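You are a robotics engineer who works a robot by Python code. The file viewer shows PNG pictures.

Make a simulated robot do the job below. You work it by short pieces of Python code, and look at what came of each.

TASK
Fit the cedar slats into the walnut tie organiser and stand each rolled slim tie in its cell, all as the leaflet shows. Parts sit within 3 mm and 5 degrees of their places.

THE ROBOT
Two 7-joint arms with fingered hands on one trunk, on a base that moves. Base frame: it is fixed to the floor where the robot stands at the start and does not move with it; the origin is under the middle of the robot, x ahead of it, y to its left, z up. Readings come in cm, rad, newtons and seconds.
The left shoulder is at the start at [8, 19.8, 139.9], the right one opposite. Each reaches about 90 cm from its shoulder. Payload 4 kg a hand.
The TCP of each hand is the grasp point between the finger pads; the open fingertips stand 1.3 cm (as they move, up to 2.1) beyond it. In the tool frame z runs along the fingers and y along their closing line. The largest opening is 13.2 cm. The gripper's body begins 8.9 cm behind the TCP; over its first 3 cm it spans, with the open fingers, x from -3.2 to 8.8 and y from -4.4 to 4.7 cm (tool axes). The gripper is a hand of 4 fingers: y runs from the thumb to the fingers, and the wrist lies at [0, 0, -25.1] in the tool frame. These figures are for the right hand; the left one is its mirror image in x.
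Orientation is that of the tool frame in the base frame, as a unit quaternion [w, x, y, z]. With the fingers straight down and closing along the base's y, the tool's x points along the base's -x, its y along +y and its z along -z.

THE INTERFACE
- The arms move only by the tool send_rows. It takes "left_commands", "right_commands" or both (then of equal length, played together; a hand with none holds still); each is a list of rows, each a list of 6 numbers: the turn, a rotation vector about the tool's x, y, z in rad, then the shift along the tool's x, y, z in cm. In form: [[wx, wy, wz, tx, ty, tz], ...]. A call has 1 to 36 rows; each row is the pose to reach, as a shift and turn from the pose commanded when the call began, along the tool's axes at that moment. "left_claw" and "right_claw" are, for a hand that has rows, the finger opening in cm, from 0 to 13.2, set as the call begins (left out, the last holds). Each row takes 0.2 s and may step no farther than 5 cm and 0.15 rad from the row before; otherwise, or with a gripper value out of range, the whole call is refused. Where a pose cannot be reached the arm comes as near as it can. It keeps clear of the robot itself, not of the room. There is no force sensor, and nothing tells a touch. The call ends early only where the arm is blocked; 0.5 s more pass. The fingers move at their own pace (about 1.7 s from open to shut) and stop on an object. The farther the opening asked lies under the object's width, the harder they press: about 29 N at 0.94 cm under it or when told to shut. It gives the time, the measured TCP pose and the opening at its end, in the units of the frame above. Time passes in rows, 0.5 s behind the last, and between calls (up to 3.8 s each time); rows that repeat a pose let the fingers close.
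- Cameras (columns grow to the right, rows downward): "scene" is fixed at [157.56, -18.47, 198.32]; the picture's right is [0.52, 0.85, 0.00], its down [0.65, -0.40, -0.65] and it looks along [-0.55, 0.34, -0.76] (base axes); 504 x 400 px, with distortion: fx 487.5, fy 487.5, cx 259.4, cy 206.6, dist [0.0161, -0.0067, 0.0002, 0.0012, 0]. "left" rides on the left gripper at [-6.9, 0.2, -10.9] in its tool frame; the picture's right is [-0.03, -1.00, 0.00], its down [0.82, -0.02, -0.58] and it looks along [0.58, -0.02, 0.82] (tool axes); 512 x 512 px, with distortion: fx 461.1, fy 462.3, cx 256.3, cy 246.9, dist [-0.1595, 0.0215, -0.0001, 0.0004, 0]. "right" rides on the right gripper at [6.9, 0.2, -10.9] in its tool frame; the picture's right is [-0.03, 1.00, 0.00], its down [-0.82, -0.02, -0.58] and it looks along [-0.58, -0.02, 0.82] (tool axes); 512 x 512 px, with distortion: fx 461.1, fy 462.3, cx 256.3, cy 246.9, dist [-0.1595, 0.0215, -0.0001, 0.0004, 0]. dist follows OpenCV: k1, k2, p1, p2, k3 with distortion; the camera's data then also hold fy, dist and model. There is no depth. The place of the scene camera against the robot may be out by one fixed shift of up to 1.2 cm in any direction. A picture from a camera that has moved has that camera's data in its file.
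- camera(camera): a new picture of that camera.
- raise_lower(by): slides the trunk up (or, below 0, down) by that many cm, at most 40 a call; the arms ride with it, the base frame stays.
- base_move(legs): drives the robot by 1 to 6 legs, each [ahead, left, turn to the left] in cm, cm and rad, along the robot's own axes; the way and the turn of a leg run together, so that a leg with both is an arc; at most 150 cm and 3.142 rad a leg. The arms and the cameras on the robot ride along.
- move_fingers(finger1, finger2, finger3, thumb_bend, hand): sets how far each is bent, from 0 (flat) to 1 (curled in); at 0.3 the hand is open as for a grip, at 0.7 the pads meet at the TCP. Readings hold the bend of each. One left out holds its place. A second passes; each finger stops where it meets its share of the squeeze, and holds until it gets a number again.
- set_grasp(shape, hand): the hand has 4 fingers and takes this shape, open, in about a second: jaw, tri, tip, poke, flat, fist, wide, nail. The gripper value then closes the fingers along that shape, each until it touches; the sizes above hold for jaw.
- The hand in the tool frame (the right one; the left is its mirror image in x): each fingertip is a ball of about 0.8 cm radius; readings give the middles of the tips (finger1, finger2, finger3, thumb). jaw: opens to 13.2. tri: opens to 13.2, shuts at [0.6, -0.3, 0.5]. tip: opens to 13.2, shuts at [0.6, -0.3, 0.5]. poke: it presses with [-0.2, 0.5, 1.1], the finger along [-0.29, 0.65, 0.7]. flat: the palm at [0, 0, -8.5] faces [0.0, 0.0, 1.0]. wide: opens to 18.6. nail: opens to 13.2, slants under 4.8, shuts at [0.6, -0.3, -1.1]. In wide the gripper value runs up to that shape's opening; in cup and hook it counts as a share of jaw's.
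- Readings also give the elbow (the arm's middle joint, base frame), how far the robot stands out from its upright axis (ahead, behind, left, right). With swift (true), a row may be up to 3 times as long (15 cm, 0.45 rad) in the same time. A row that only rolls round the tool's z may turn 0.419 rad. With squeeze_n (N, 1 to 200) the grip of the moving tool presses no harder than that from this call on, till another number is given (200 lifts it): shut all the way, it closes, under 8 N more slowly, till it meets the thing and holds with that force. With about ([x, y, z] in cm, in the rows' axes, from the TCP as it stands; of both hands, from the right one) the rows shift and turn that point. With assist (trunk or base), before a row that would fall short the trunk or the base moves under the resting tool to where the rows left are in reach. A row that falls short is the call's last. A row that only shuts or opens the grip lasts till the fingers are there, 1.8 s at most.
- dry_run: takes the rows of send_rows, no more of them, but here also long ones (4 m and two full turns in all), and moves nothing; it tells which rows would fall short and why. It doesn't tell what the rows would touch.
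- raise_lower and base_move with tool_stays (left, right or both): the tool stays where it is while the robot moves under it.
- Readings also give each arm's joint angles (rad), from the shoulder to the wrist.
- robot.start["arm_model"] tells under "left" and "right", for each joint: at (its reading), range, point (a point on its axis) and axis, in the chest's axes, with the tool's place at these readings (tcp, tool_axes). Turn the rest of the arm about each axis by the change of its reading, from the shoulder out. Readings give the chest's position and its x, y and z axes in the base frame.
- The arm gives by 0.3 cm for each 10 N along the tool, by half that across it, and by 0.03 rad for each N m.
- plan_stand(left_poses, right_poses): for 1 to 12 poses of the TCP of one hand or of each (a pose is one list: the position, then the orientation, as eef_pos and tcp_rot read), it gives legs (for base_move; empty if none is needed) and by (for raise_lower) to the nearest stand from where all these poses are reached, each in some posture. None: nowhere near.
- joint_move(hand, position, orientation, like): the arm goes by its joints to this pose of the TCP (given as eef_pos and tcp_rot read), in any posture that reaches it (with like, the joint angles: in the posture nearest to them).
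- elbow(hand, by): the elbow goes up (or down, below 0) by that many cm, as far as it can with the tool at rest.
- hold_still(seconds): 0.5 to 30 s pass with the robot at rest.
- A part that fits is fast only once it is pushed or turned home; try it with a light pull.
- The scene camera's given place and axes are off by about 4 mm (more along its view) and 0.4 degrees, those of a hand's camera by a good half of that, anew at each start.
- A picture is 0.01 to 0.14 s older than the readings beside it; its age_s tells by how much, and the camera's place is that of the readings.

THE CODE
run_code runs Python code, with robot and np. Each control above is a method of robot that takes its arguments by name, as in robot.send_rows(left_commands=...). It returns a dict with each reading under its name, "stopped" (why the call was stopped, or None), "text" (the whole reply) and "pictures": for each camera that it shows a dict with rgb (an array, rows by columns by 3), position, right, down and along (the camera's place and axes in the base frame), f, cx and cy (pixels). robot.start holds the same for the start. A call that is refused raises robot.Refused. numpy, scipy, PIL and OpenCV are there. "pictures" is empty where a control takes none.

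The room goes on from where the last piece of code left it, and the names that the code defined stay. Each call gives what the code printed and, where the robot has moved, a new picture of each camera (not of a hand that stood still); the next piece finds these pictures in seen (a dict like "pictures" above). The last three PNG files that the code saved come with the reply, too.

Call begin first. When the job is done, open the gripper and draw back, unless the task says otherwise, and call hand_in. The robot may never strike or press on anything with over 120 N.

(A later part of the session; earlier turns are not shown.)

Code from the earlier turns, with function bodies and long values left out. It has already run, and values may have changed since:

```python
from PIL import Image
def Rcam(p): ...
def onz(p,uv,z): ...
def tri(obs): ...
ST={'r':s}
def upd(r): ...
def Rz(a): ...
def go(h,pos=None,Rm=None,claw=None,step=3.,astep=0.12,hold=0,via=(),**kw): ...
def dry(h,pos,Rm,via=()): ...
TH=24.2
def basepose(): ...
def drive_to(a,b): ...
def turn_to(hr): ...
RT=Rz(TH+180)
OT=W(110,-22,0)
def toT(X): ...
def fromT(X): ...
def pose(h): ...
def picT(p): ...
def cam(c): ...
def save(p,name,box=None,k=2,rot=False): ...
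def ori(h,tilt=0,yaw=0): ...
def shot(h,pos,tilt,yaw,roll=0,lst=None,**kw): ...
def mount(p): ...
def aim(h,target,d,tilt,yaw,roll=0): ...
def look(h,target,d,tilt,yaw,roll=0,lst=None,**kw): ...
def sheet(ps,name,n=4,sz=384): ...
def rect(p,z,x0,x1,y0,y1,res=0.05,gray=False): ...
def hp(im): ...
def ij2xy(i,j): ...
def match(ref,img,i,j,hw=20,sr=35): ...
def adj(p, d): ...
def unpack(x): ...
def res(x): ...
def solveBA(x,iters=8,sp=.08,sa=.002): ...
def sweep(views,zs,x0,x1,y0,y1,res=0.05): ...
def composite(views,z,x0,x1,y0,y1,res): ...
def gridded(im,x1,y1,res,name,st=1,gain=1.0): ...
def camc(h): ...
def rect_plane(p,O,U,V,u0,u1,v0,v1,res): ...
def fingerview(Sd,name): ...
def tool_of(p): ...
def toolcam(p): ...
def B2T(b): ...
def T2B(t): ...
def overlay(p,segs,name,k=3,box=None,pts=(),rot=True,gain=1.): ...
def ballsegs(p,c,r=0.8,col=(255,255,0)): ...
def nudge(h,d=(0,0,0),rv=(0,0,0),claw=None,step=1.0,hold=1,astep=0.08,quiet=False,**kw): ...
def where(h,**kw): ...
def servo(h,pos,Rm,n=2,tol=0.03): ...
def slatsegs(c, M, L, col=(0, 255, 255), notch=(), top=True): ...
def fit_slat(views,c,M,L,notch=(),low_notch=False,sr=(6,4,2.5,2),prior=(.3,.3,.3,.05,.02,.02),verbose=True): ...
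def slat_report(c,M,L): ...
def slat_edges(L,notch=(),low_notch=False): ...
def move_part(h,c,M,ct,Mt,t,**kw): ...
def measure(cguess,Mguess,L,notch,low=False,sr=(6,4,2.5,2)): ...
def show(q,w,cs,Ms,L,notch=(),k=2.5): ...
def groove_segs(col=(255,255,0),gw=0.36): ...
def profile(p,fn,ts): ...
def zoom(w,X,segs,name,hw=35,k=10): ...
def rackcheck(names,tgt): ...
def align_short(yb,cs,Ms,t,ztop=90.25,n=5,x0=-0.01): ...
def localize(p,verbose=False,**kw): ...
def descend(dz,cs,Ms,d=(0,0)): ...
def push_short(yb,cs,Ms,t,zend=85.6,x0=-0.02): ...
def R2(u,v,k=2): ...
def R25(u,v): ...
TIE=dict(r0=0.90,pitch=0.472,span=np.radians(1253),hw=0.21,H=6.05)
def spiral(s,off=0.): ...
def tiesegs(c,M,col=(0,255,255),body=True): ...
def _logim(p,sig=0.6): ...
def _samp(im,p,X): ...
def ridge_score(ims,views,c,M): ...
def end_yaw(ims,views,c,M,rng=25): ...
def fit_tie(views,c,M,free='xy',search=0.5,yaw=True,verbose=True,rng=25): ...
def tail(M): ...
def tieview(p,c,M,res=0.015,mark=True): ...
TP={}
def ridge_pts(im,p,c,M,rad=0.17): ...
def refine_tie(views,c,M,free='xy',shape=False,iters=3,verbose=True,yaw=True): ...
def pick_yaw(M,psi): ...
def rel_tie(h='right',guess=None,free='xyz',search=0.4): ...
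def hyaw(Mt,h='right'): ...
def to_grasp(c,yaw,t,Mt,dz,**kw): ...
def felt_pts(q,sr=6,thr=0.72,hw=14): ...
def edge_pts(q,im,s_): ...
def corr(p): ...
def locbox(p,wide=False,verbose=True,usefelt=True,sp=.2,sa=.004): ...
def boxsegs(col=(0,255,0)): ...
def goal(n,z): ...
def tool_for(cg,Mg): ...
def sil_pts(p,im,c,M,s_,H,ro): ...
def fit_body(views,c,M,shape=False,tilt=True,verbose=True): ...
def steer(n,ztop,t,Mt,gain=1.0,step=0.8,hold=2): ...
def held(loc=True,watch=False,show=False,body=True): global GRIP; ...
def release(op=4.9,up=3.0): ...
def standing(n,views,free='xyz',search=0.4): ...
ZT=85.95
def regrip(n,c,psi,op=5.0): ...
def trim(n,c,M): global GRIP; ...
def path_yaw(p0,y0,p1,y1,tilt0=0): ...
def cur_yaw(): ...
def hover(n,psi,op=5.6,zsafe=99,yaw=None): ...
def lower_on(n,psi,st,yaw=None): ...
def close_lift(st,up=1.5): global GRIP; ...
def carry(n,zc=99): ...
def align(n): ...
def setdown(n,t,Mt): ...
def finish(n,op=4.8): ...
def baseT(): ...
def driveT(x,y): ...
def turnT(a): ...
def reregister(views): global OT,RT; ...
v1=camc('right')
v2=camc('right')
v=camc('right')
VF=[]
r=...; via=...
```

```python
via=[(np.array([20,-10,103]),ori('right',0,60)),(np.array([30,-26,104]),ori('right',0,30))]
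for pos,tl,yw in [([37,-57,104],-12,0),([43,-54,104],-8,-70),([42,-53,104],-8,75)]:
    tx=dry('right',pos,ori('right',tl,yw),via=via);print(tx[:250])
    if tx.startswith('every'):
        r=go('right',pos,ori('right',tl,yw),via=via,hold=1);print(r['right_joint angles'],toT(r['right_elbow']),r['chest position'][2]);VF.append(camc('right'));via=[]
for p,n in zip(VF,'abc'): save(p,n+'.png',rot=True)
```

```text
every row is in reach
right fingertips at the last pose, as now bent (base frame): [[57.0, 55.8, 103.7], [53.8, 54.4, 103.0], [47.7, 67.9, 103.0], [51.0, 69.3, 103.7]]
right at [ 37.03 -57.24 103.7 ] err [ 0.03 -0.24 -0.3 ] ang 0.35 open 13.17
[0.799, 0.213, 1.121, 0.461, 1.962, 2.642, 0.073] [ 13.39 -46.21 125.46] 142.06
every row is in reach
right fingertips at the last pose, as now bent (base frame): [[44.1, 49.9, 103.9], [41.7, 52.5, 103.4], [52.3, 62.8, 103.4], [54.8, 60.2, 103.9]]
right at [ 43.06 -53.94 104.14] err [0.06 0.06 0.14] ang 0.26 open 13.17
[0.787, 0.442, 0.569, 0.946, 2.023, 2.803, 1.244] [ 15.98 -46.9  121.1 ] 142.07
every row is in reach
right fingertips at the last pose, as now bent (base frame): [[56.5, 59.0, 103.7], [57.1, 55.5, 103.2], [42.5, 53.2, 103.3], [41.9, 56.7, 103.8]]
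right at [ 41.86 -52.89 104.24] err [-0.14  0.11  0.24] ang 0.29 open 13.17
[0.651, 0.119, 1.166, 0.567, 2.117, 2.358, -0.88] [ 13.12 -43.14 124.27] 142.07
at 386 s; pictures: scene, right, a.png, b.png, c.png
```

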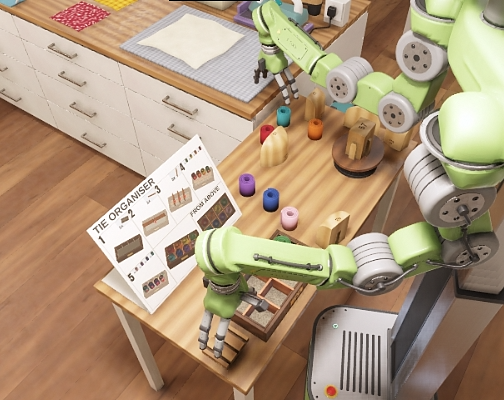

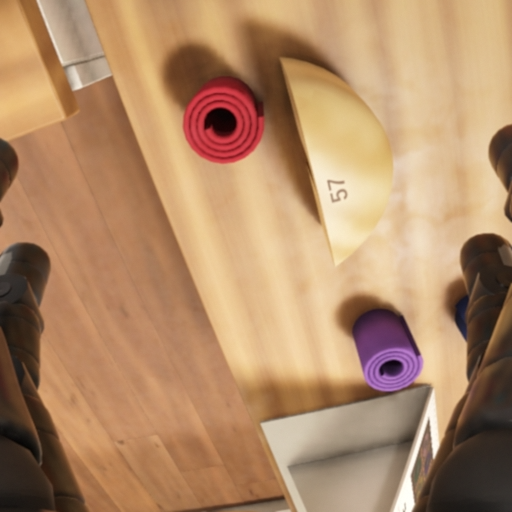

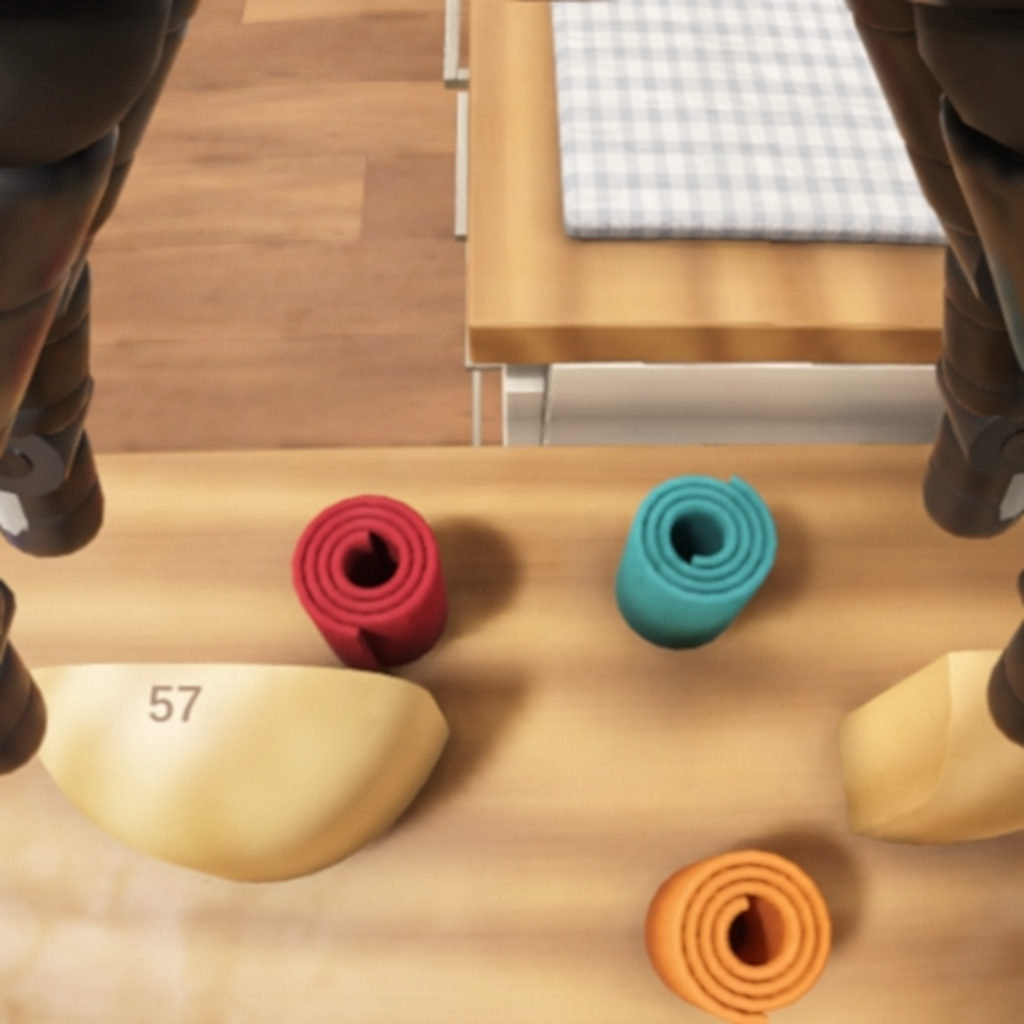

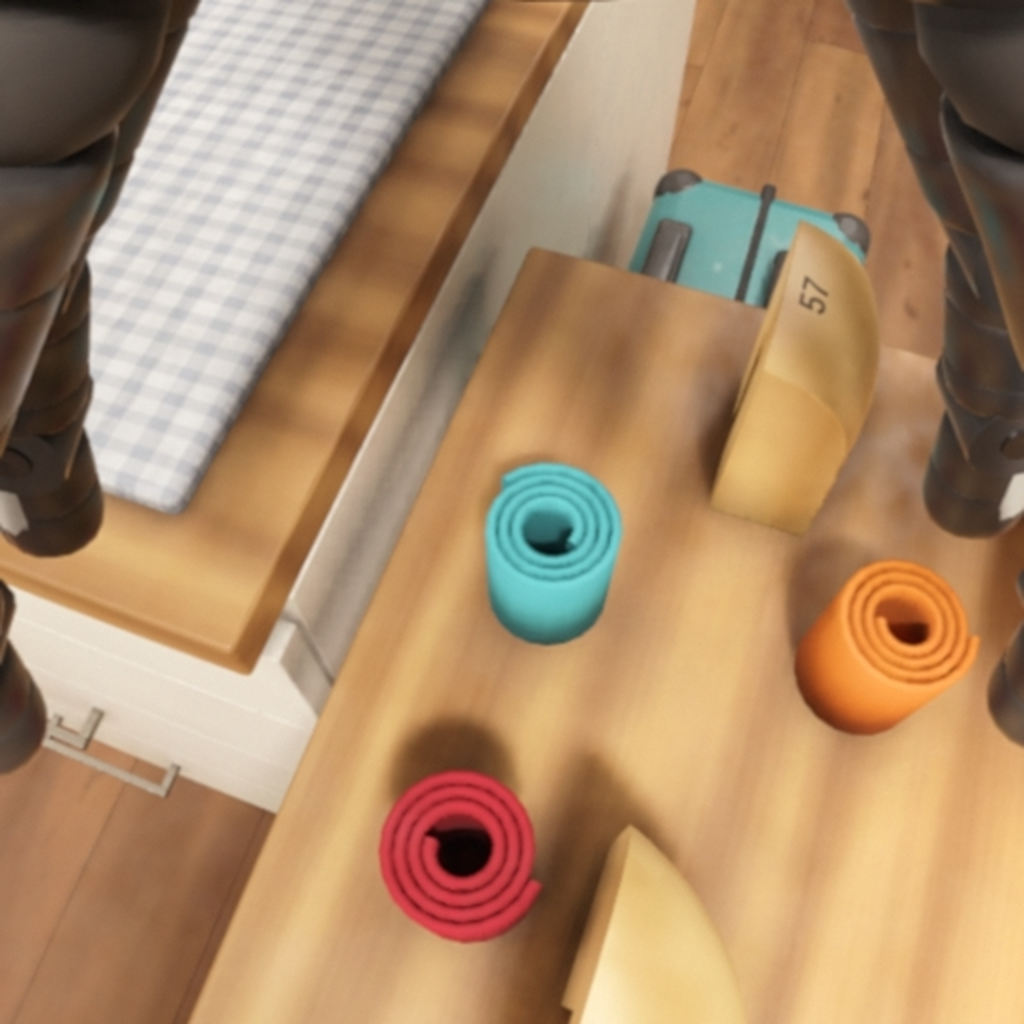

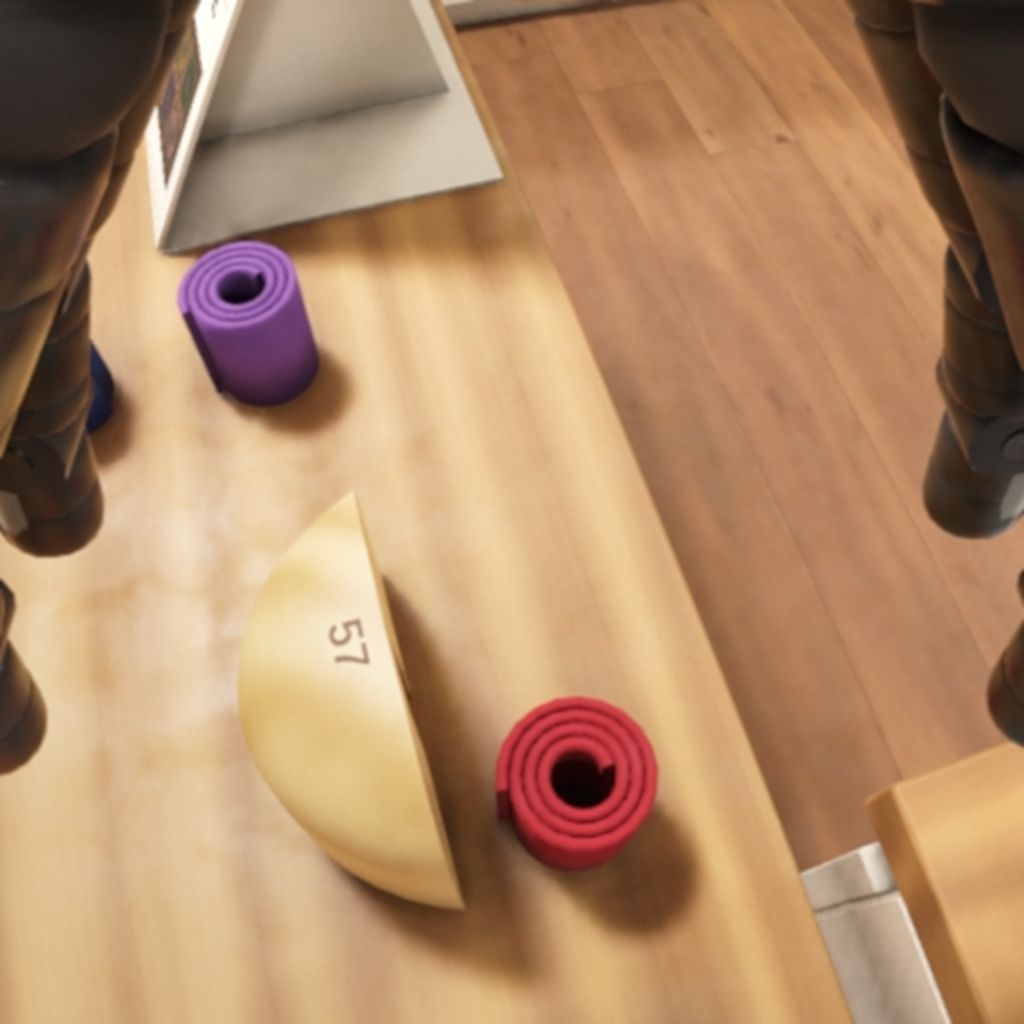

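```python
import inspect
G={'red':((44.3,-51.9),175),'teal':((45.0,-63.8),-30),'orange':((31.6,-64.05),-170)}
ims=[]
for n,(xy,tl) in G.items():
    c=np.array([*xy,ZT]);M=Rz(tl)
    vs=[v for v in VF]
    try:
        c,M=fit_tie(vs,c,M,search=0.8,rng=40)
        c,M=refine_tie(vs,c,M,free='xyz')
        TP[n]=(c,M)
        ims.append(np.hstack([tieview(v,c,M) for v in vs]))
    except Exception as e: print(n,e)
Image.fromarray(np.vstack(ims)).save('a.png')
print(TP.keys(),TIE)
```

```text
tie [ 44.17 -52.25  85.95] tail 175.4 tilt [0. 0.] score 0.088 ends [[0.0, 0.79], [-6.36, 1.66]]
TIE [ 44.25 -52.22  85.96] tail 176.0 tilt [0. 0.] n [130, 66, 130] med 0.018 ends [[-0.0, 0.8], [-5.6, 1.4]]
tie [ 44.89 -63.99  85.95] tail -30.0 tilt [0. 0.] score 0.056 ends [[0.0, 0.29], [-7.7, 1.06]]
TIE [ 44.77 -63.83  86.37] tail -30.6 tilt [0. 0.] n [130, 130, 0] med 0.022 ends [[-0.0, 0.3], [-2.2, 1.1]]
tie [ 31.6  -64.48  85.95] tail -175.8 tilt [0. 0.] score 0.043 ends [[-0.05, 0.14], [-2.7, 0.79]]
TIE [ 31.68 -64.31  86.45] tail -175.2 tilt [0. 0.] n [130, 130, 0] med 0.024 ends [[-0.0, 0.2], [-4.7, 0.9]]
dict_keys(['pink', 'blue', 'purple', 'yellow', 'green', 'red', 'teal', 'orange']) {'r0': np.float64(0.9761980752228296), 'pitch': np.float64(0.4578230937430171), 'span': np.float64(21.86897552748895), 'hw': 0.19, 'H': 5.88, 'ro': 0.2}
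at 386 s; pictures: a.png
```

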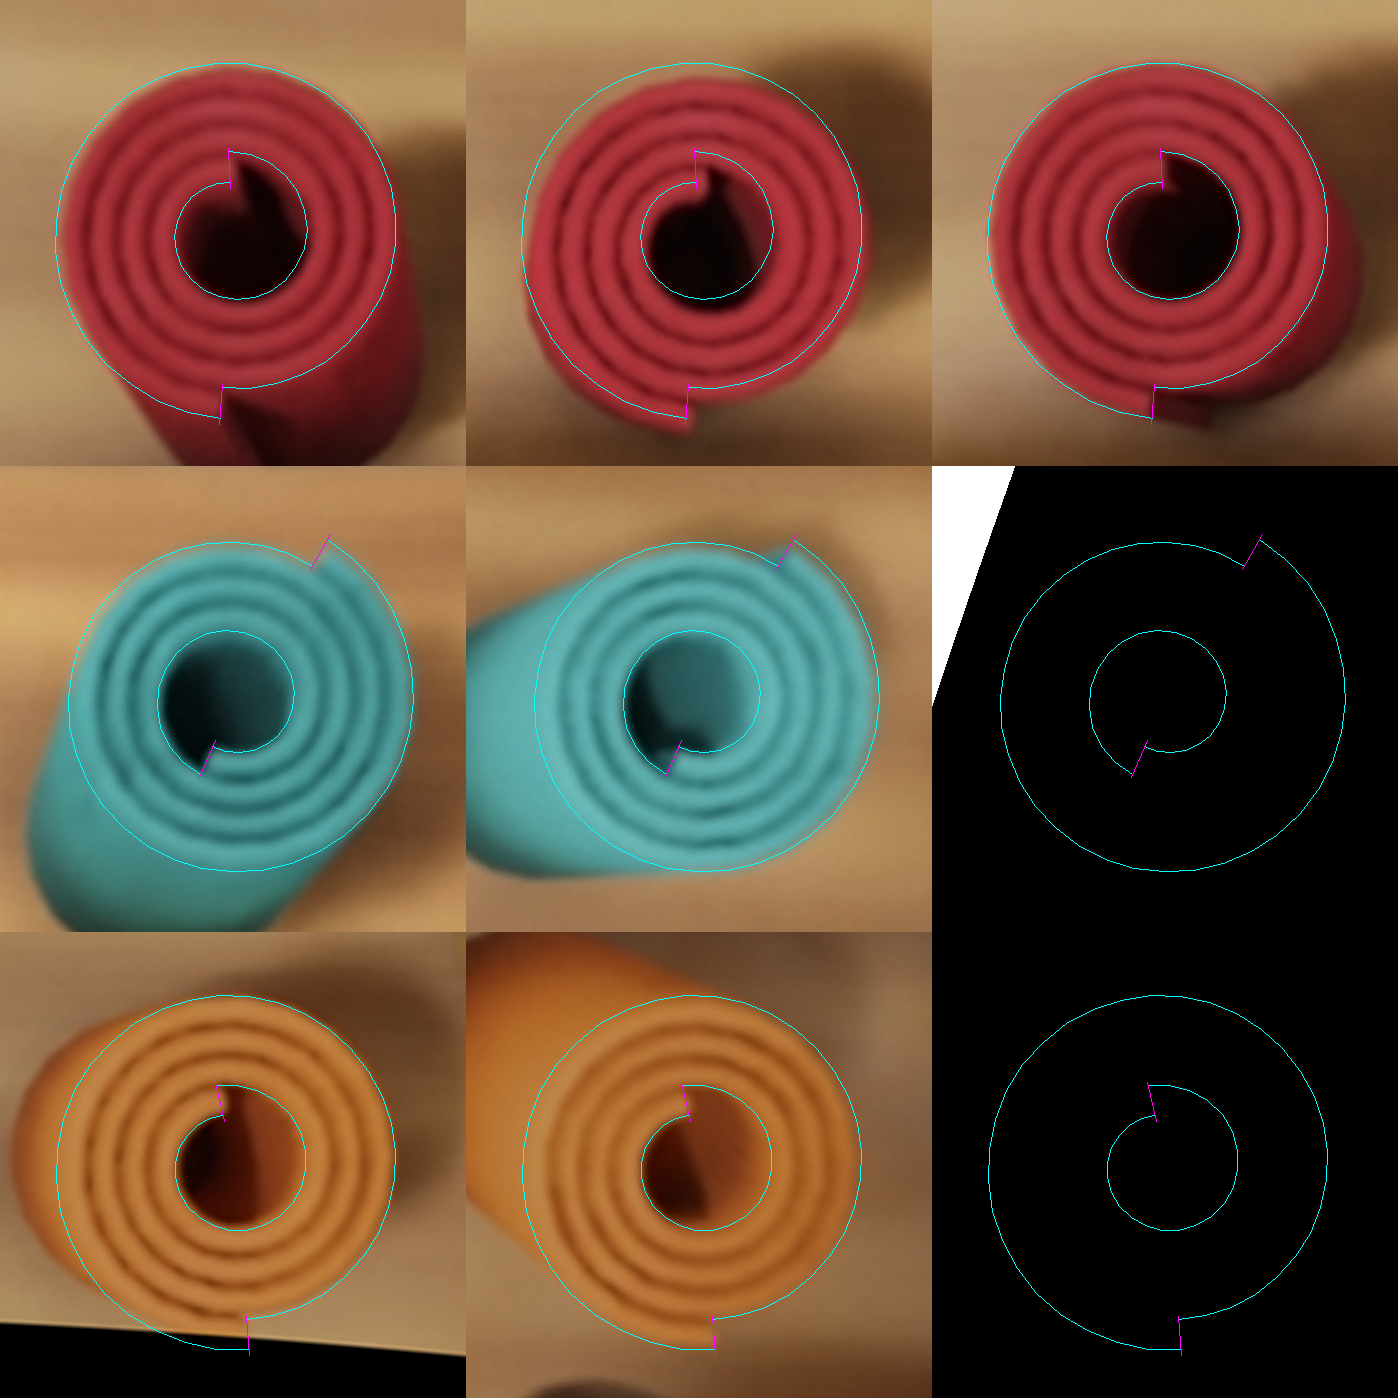

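```python
save(VF[0],'a.png',k=2,rot=True);save(VF[2],'b.png',k=2,rot=True)
s=robot.camera(camera='scene');Image.fromarray(s['pictures']['scene']['rgb']).resize((1260,1000),Image.LANCZOS).save('c.png')
for n in ['red','orange','teal','blue','purple','pink']:
    c,M=TP[n];print(n,c,round(tail(M),1),[ (psi,round(pick_yaw(M,psi))) for psi in (-90,0,90,180)])
print(pose('right')[0],pose('left')[0],baseT())
for v in VF: print(v['position'],tool_of(v)[0],hyaw(tool_of(v)[1]))
```

```text
red [ 44.25 -52.22  85.96] 176.0 [(-90, 4), (0, 94), (90, -176), (180, -86)]
orange [ 31.68 -64.31  86.45] -175.2 [(-90, 13), (0, 103), (90, -167), (180, -77)]
teal [ 44.77 -63.83  86.37] -30.6 [(-90, 157), (0, -113), (90, -23), (180, 67)]
blue [ 26.68 -26.8   85.9 ] -37.5 [(-90, 150), (0, -120), (90, -30), (180, 60)]
purple [ 36.66 -28.04  85.9 ] -160.1 [(-90, 28), (0, 118), (90, -152), (180, -62)]
pink [ 17.71 -23.66  85.9 ] 27.4 [(-90, -145), (0, -55), (90, 35), (180, 125)]
[ 41.86 -52.89 104.24] [  5.91  22.07 104.84] (array([-21.03, -24.14,   0.  ]), np.float64(24.707256474067663))
[ 32.73 -56.93 115.68] [ 37.   -57.21 103.67] 0.12149242050499569
[ 41.46 -48.97 115.84] [ 42.86 -53.89 104.17] -70.01568028716882
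[ 40.26 -57.72 115.85] [ 41.88 -52.85 104.19] 74.92107919762222
at 386 s; pictures: a.png, b.png, c.png
```

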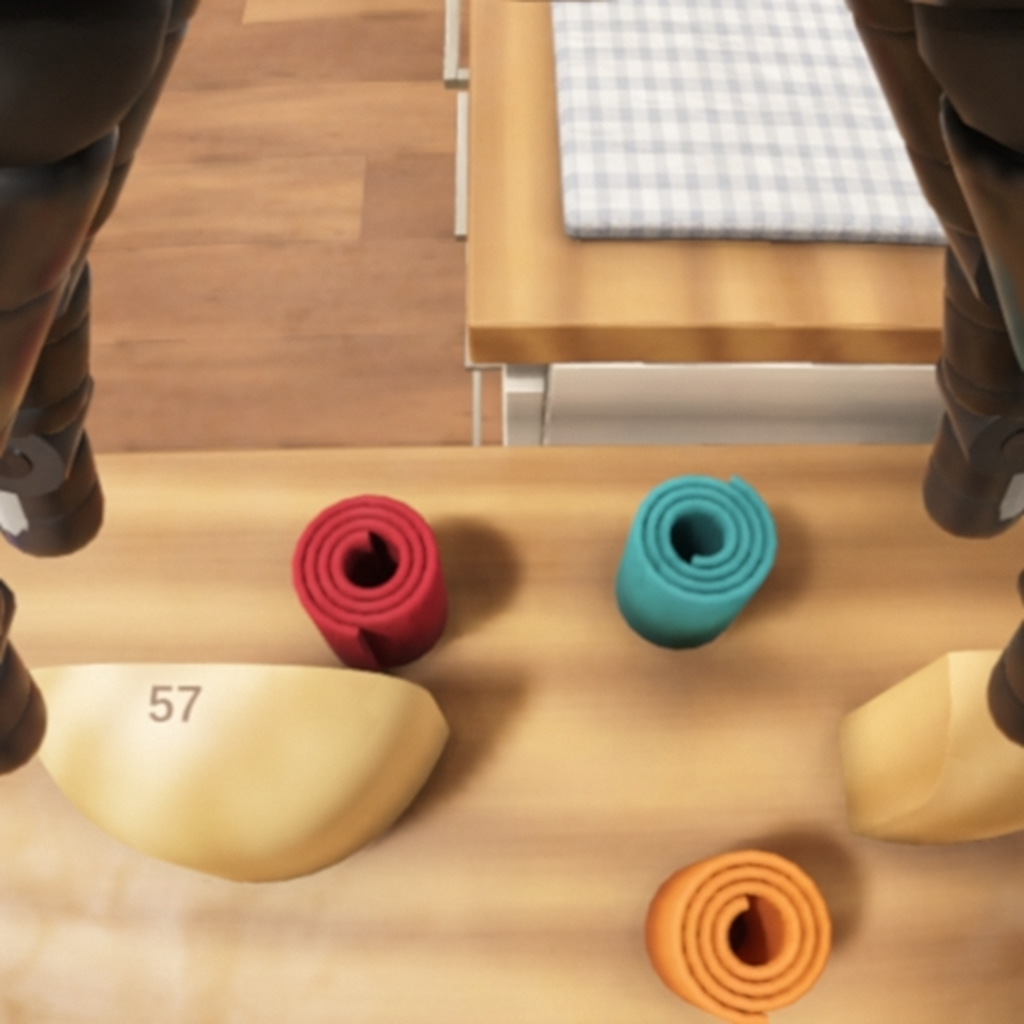

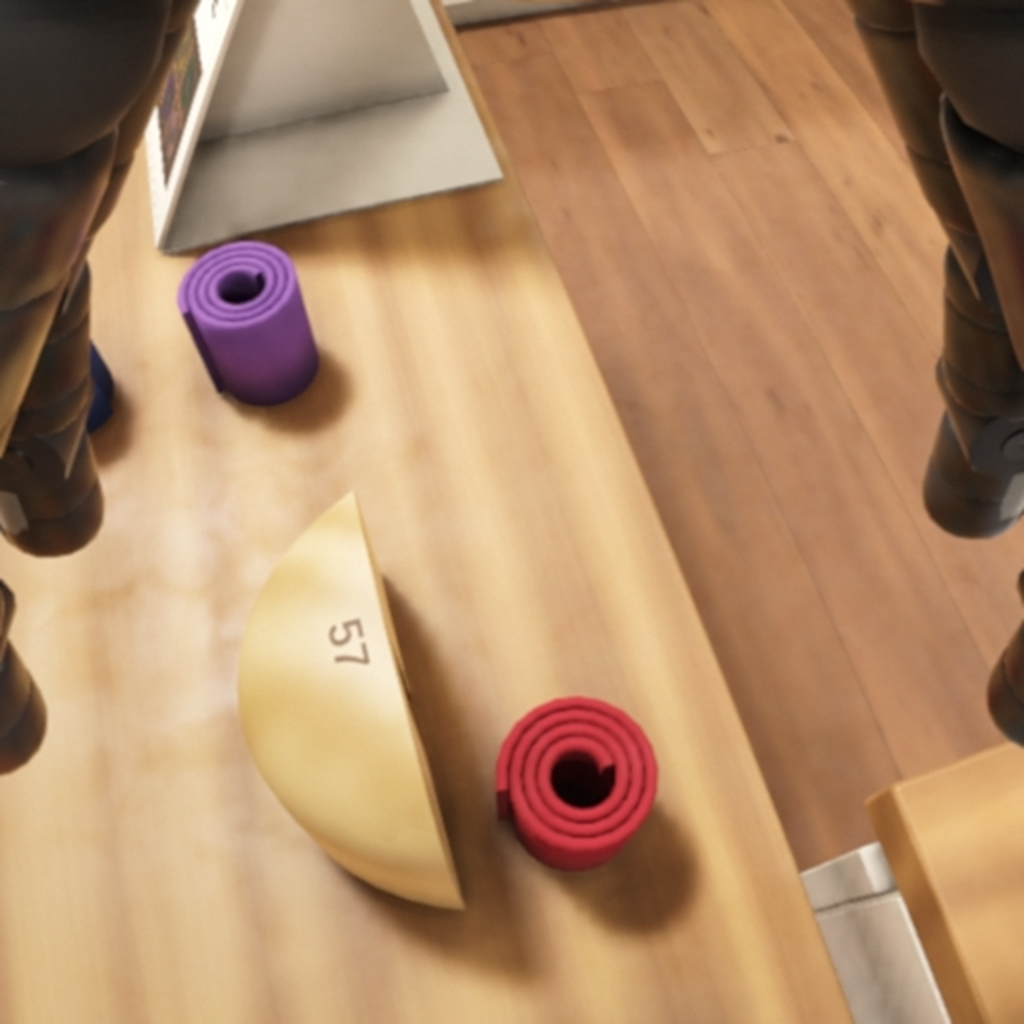

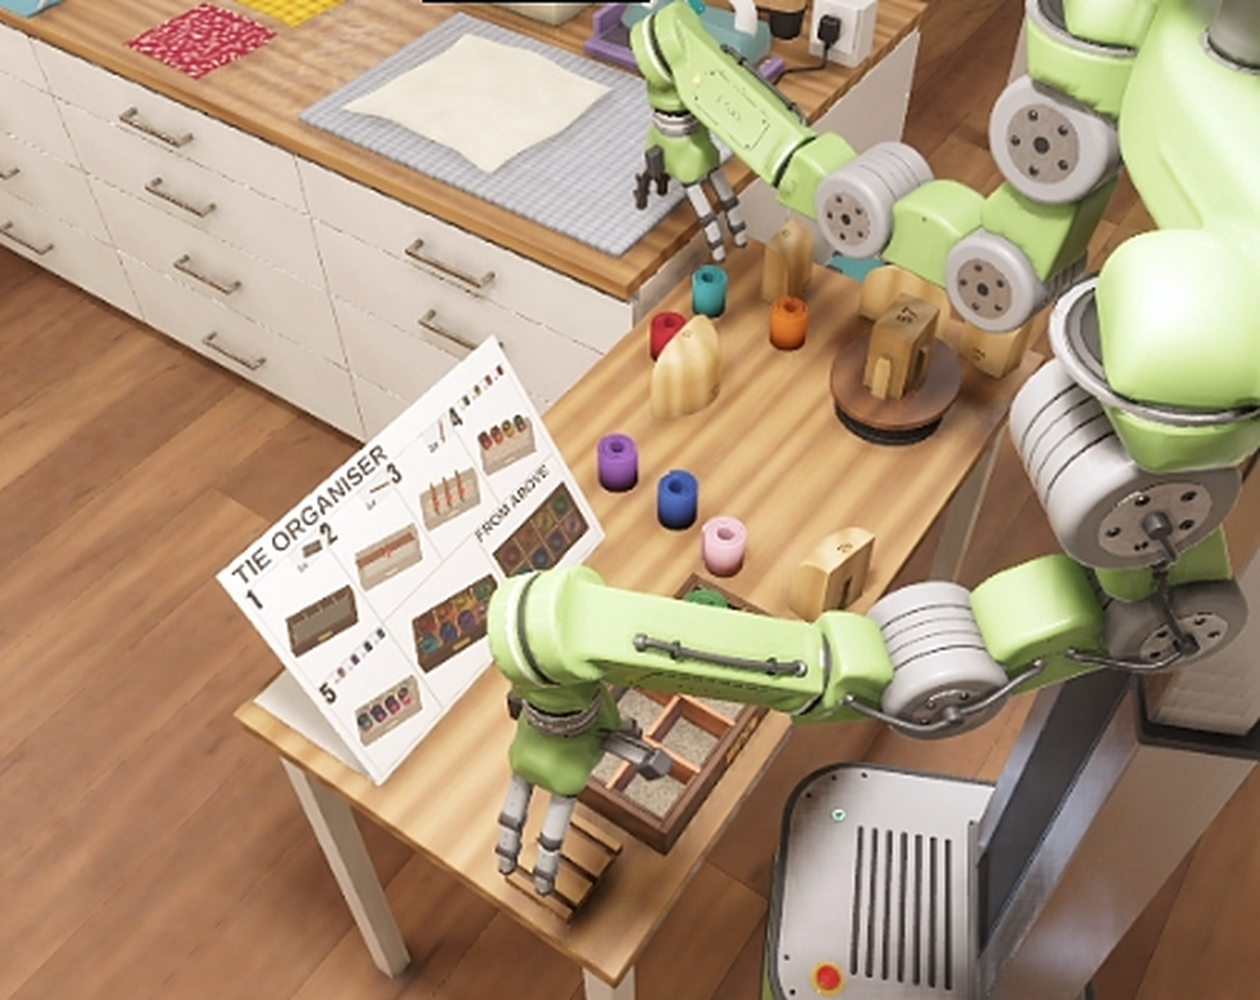

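```python
am=robot.start['arm_model']['right']
print(type(am), am.keys() if isinstance(am,dict) else '')
for k,v in am.items():
    print(k,v)
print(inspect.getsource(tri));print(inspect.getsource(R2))
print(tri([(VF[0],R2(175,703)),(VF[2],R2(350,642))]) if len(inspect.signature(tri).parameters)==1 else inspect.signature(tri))
```

```text
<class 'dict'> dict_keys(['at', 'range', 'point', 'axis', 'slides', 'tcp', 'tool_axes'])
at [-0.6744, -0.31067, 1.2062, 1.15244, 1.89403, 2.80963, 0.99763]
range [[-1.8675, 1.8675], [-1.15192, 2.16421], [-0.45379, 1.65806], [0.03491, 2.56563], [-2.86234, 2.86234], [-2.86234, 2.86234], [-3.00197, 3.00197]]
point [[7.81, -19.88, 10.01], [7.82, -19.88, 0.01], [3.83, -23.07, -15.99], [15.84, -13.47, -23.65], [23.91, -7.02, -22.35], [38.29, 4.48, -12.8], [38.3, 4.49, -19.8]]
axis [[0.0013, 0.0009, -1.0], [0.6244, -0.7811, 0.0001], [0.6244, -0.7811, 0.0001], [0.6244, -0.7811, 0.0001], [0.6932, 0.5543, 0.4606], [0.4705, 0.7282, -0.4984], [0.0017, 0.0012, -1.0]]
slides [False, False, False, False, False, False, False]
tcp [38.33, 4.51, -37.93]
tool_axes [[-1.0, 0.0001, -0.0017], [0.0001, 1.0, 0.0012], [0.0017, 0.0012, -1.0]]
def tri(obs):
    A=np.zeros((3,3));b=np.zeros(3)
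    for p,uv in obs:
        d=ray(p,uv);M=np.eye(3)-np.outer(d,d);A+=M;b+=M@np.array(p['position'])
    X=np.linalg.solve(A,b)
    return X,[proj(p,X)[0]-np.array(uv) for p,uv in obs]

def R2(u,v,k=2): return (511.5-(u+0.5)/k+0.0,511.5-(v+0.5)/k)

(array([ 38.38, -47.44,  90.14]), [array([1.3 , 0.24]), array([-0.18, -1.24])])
at 386 s; pictures: none, as the robot has not moved
```

```python
pl,Ml=pose('left');print(hyaw(Ml,'left'))
tx=dry('left',[-4,33,110],Rz(20)@Ml);print(tx[:200])
if tx.startswith('every'): go('left',[-4,33,110],Rz(20)@Ml)
c,M=TP['red'];TP['red']=(np.array([c[0],c[1],ZT]),M)
print(dry('right',[c[0],c[1],ZT-0.1],ori('right',0,2),via=path_yaw(pose('right')[0],cur_yaw(),[c[0],c[1],100],2)))
```

```text
5.351955053577264
every row is in reach
left fingertips at the last pose, as now bent (base frame): [[122.2, 2.8, 109.5], [119.9, 0.0, 109.4], [131.2, -9.6, 109.4], [133.5, -6.9, 109.5]]
left at [ -4.06  32.95 110.06] err [-0.06 -0.05  0.06] ang 0.49 open 13.12
every row is in reach
right fingertips at the last pose, as now bent (base frame): [[52.3, 48.5, 85.1], [49.1, 46.9, 85.1], [42.6, 60.2, 85.1], [45.8, 61.8, 85.1]]
at 388 s; pictures: scene, left
```

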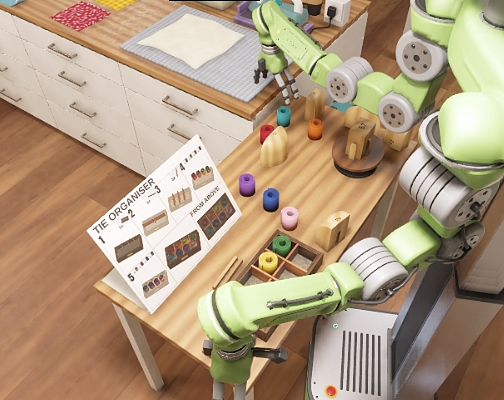

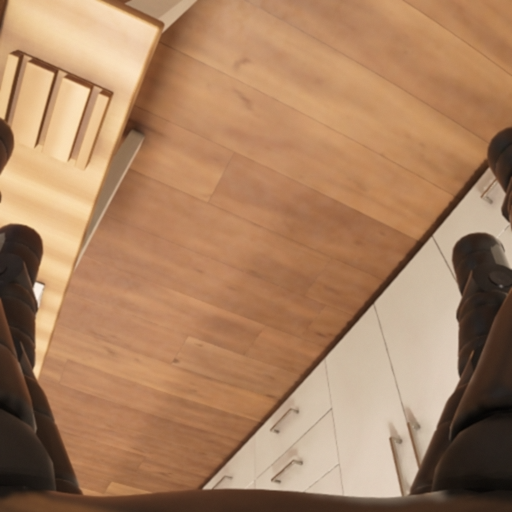

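```python
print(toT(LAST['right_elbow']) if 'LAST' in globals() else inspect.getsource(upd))
r=nudge('right',claw=5.6,hold=6,quiet=True)
st=hover('red',-90,yaw=2.,zsafe=100)
```

```text
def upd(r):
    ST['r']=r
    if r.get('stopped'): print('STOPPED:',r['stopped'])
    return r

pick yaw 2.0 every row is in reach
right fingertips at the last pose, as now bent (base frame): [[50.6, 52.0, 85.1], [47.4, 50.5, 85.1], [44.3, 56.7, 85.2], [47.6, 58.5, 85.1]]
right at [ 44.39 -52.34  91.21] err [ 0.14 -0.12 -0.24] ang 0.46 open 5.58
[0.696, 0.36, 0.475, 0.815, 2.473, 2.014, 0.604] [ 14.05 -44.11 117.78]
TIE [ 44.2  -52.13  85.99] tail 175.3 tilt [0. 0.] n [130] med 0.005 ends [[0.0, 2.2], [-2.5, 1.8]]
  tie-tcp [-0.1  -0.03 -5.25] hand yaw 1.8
at 395 s; pictures: scene, right, a.png
```

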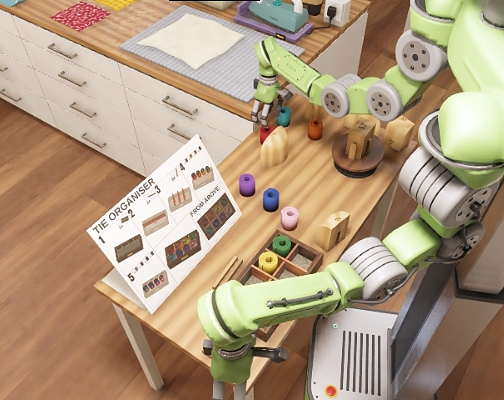

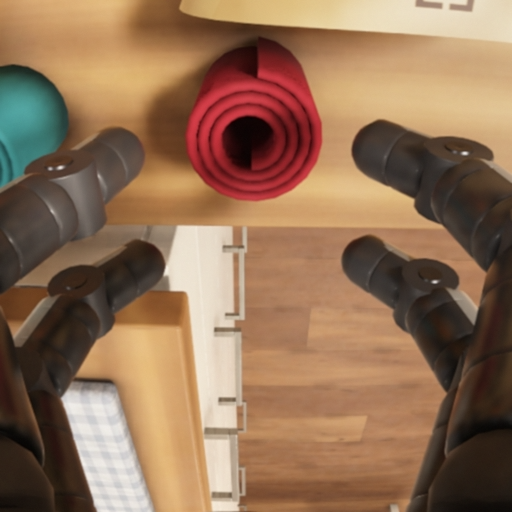

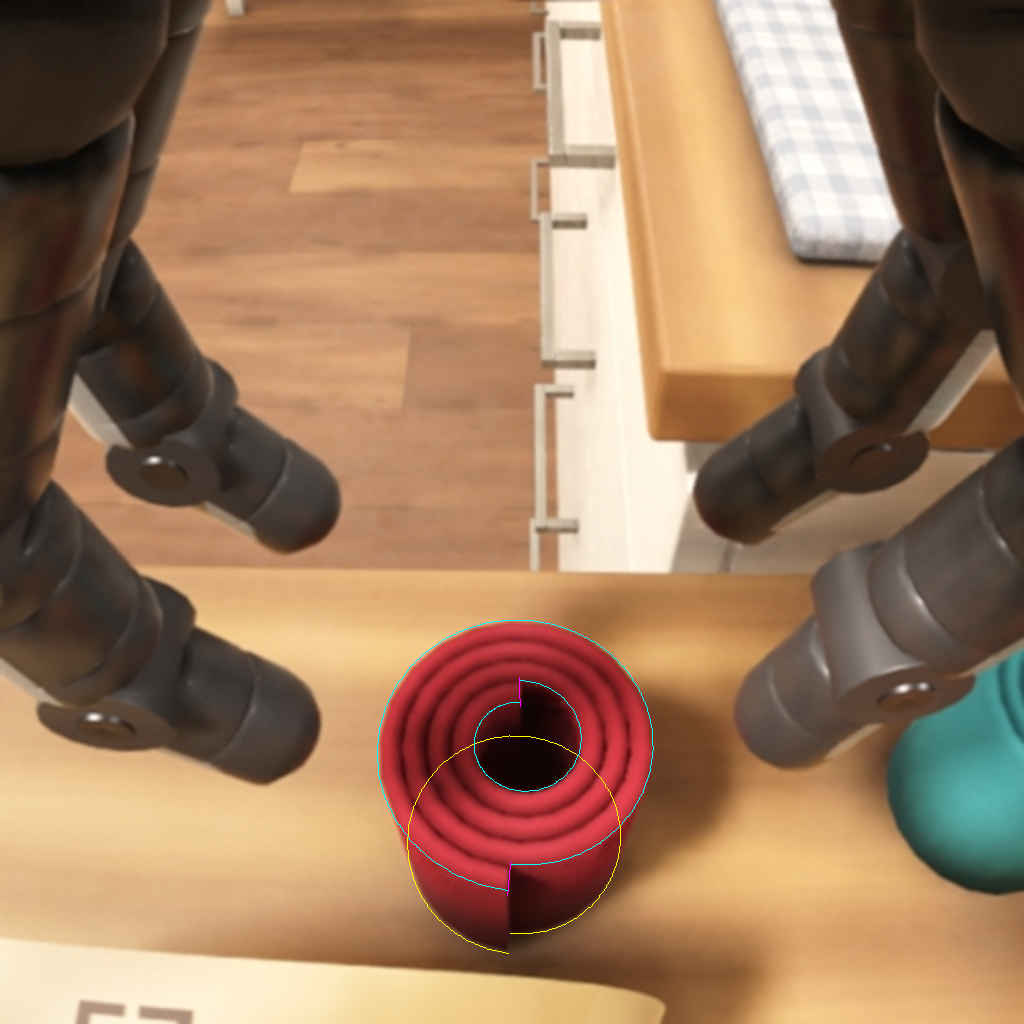

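```python
st=lower_on('red',-90,st,yaw=3.)
print(toT(ST['r']['right_elbow']))
```

```text
TIE [ 44.23 -52.24  85.95] tail 175.1 tilt [0. 0.] n [130] med 0.008 ends [[-0.0, 2.2], [-1.8, 1.8]]
  tie-tcp [ 0.03  0.03 -2.24] hand yaw 3.2
TIE [ 44.24 -52.27  85.93] tail 175.0 tilt [0. 0.] n [130] med 0.008 ends [[-0.0, 2.2], [-0.6, 1.8]]
  tie-tcp [-0.02 -0.02  0.07] hand yaw 2.8
[ 15.14 -44.52 117.36]
at 397 s; pictures: scene, right, a.png
```

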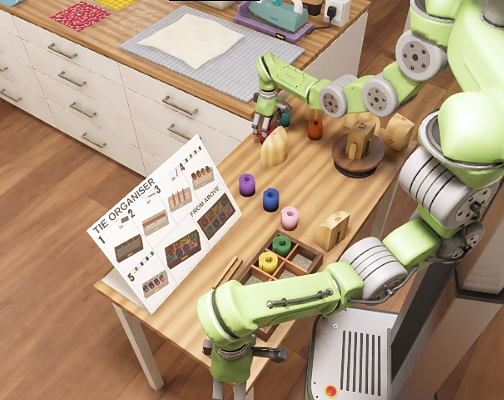

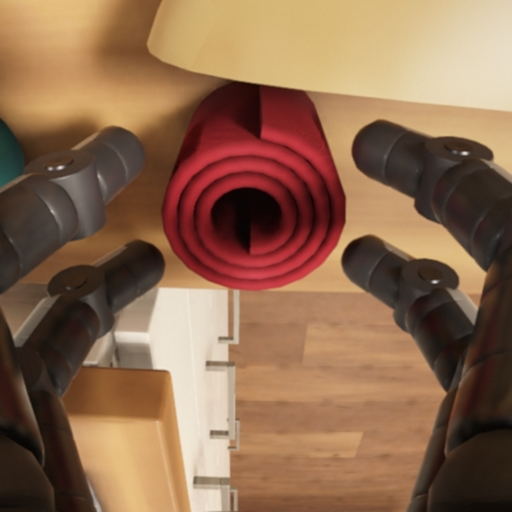

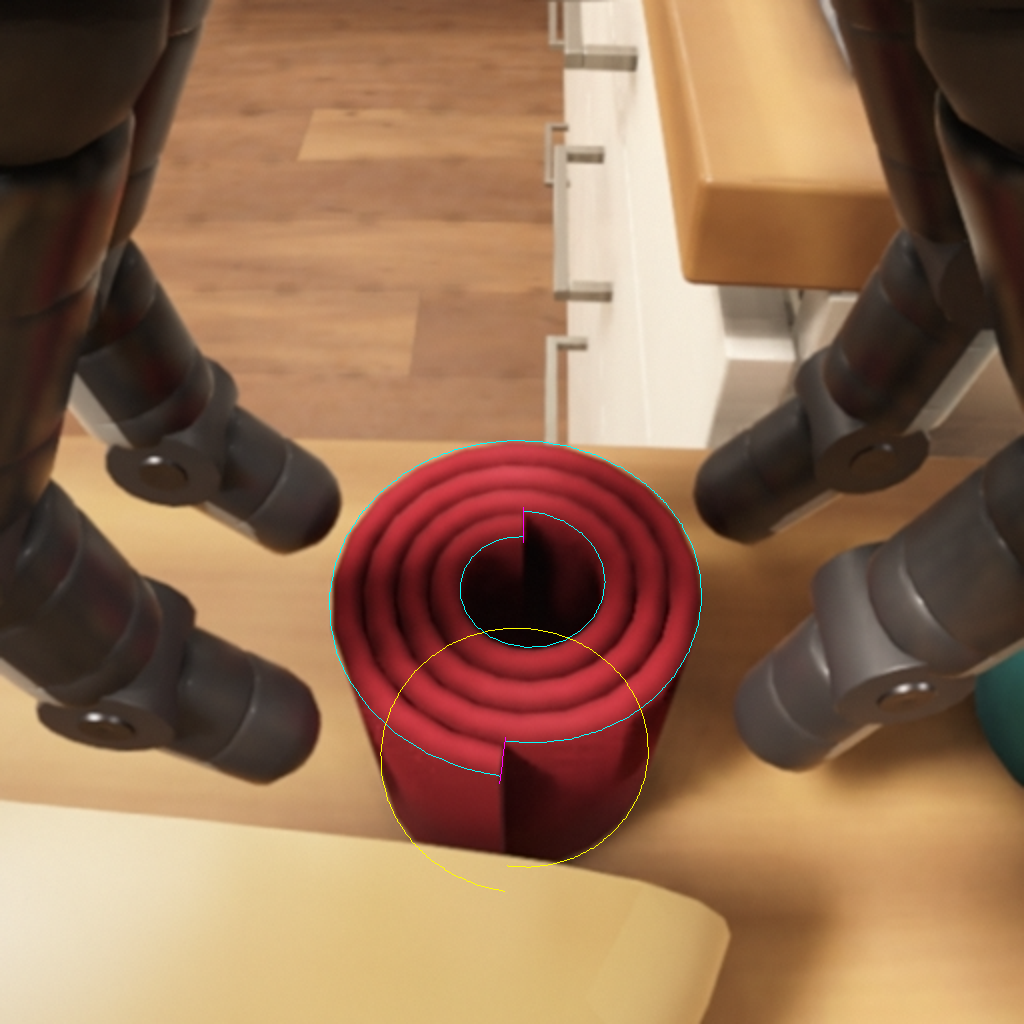

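```python
q,t,Mt,c,M=close_lift(st)
```

```text
right now [ 44.2  -52.24  85.93] open 3.99
[[1.77, 2.66, 0.44], [-1.78, 2.67, 0.45], [-1.78, -2.72, 0.41], [1.89, -2.76, 0.49]]
TIE [ 44.27 -52.22  85.94] tail 174.7 tilt [0. 0.] n [130] med 0.006 ends [[-0.0, 2.2], [-0.9, 1.7]]
  tie-tcp [0.02 0.04 0.07] hand yaw 2.8
BODY tilt [-0.1  0.6] foot [ 34.51 -49.99  81.75] n [65] med 0.2 H 5.88 ro 0.2
  top [ 34.5  -49.94  87.63] foot [ 34.51 -49.99  81.75] tail(box) 175.1 grip [-0.02  0.04 -0.08] hand tilt [-0.04 -0.11]
at 402 s; pictures: scene, right, a.png
```

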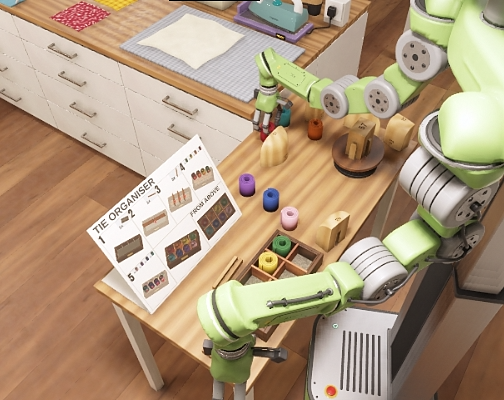

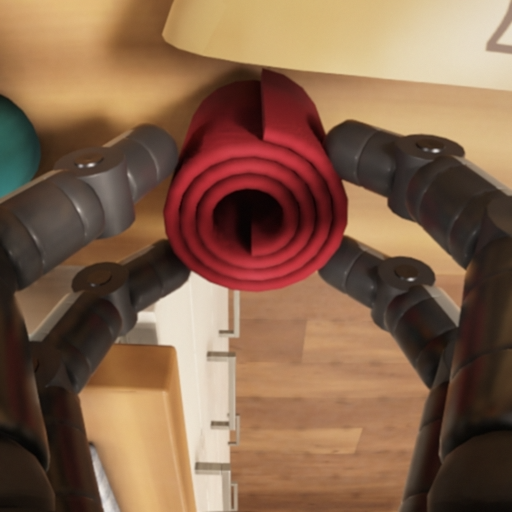

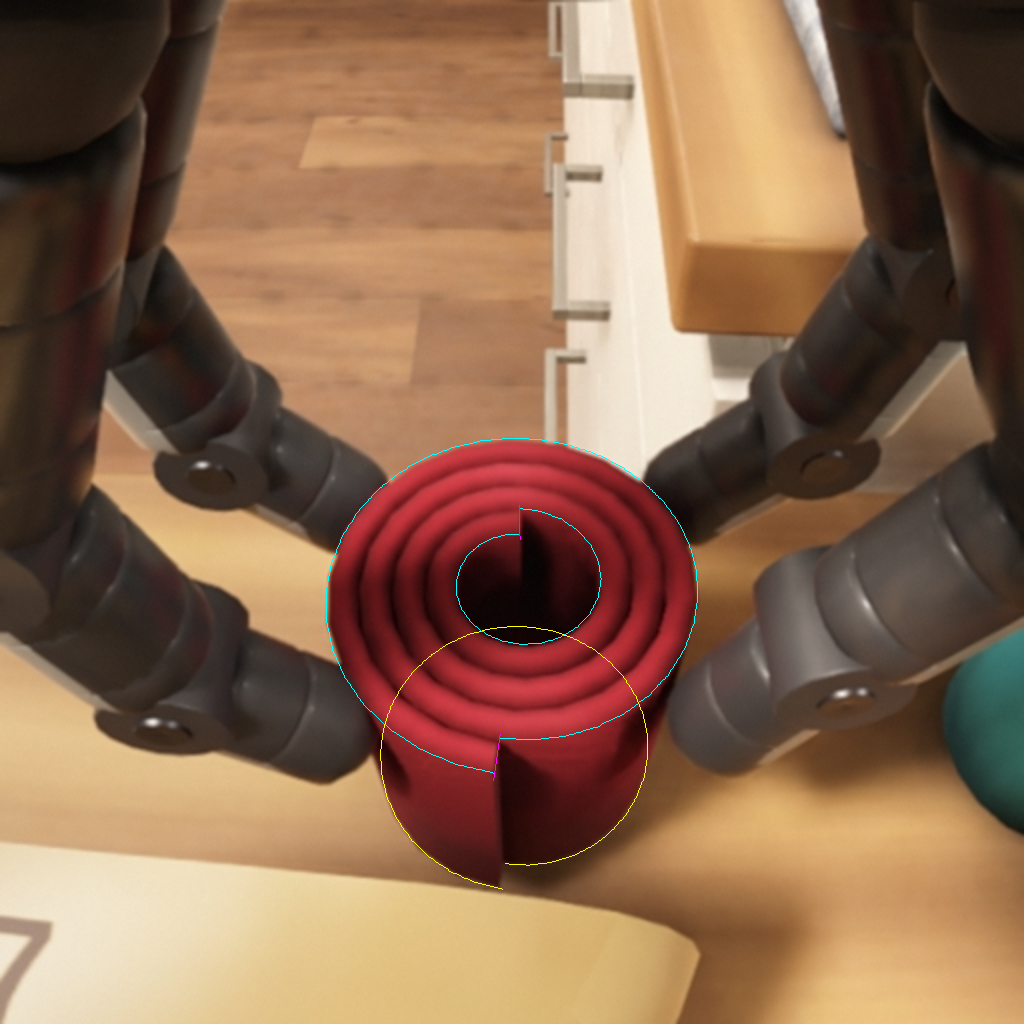

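```python
p0,M0=pose('right')
go('right',[p0[0],p0[1],101],M0,step=1.5,hold=1)
def arc_to(n,vias,zc=101):
    p0,M0_=pose('right');y0=cur_yaw()
    tt,MM=tool_for(*goal(n,95.0));y1=hyaw(MM);y1=y1+360 if y1<-125 else y1
    return tt,MM,y0,y1
tt,MM,y0,y1=arc_to('red',None);print(tt,y0,y1)
via=[([36,-36,101],ori('right',0,-10)),([29,-20,101],ori('right',0,-35)),([21,-5,101],ori('right',0,-65)),([tt[0],tt[1],100],MM)]
via=[(np.array(a,float),b) for a,b in via]
print(dry('right',tt-[0,0,8],MM,via=via))
```

```text
right at [ 44.18 -52.35 101.18] err [-0.02  0.01  0.18] ang 0.11 open 3.98
[13.44  8.1  94.92] 2.7673113277901864 -89.56619380340767
right hand would fall short: row 11, 12, 13 (row 11: joint 7 at its end (1 is at the shoulder); short by 2.0 cm and 0.052 rad; another posture of the arm reaches the last pose; with assist the robot looks for a place from which the rows are in reach)
right fingertips at the last pose, as now bent (base frame): [[98.9, 9.3, 86.4], [97.4, 12.6, 86.3], [102.3, 14.9, 86.4], [103.8, 11.6, 86.3]]
at 404 s; pictures: scene, right
```

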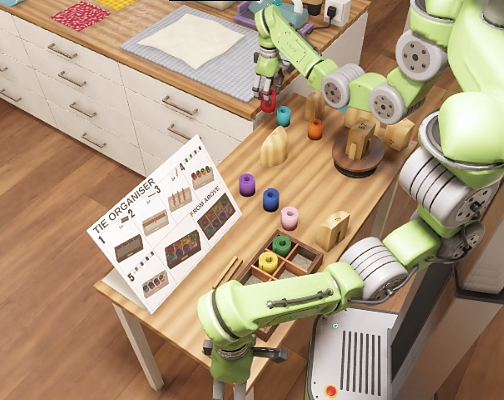

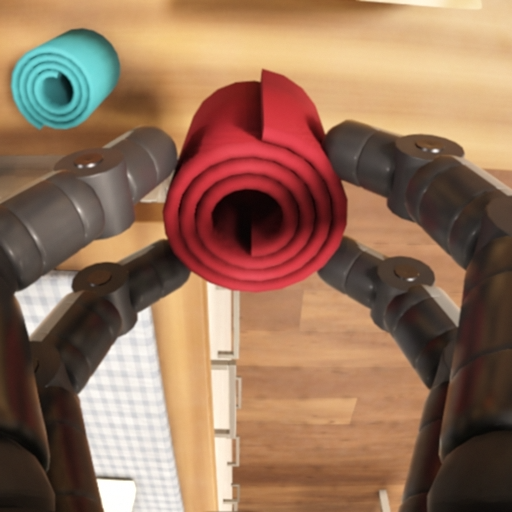

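```python
p=camc('left')
for uv in [(203,488),(350,325),(500,160)]: print(onz(p,uv,0.))
print(ST['r'].keys())
print({k:v for k,v in ST['r'].items() if 'stand' in k or 'out' in k or 'chest' in k})
go('right',[32,-30,102],ori('right',0,-25),step=2.5,hold=1)
```

```text
[224.31 115.27   0.  ]
[ 82.14 115.19   0.  ]
[  5.46 118.87   0.  ]
dict_keys(['stopped', 'text', 'time', 'left_eef_pos', 'left_tcp_rot', 'left_opening', 'left_shape', 'left_bend', 'left_fingertips', 'left_joint angles', 'left_elbow', 'right_eef_pos', 'right_tcp_rot', 'right_opening', 'right_shape', 'right_bend', 'right_fingertips', 'right_joint angles', 'right_elbow', "right joints allow a turn about the tool's z of", 'trunk travel left (down, up)', 'robot x, y, heading', 'stands out', 'chest position', 'chest axes', 'pictures'])
{"right joints allow a turn about the tool's z of": [2.793, -3.491], 'stands out': [53.0, 27.5, 53.0, 59.9], 'chest position': [118.59, 55.5, 142.06], 'chest axes': [[-0.6578, -0.7532, -0.002], [0.7532, -0.6578, 0.0003], [-0.0015, -0.0013, 1.0]]}
right at [ 32.04 -30.09 102.  ] err [ 0.04 -0.09  0.  ] ang 0.48 open 3.84
at 407 s; pictures: scene, right
```

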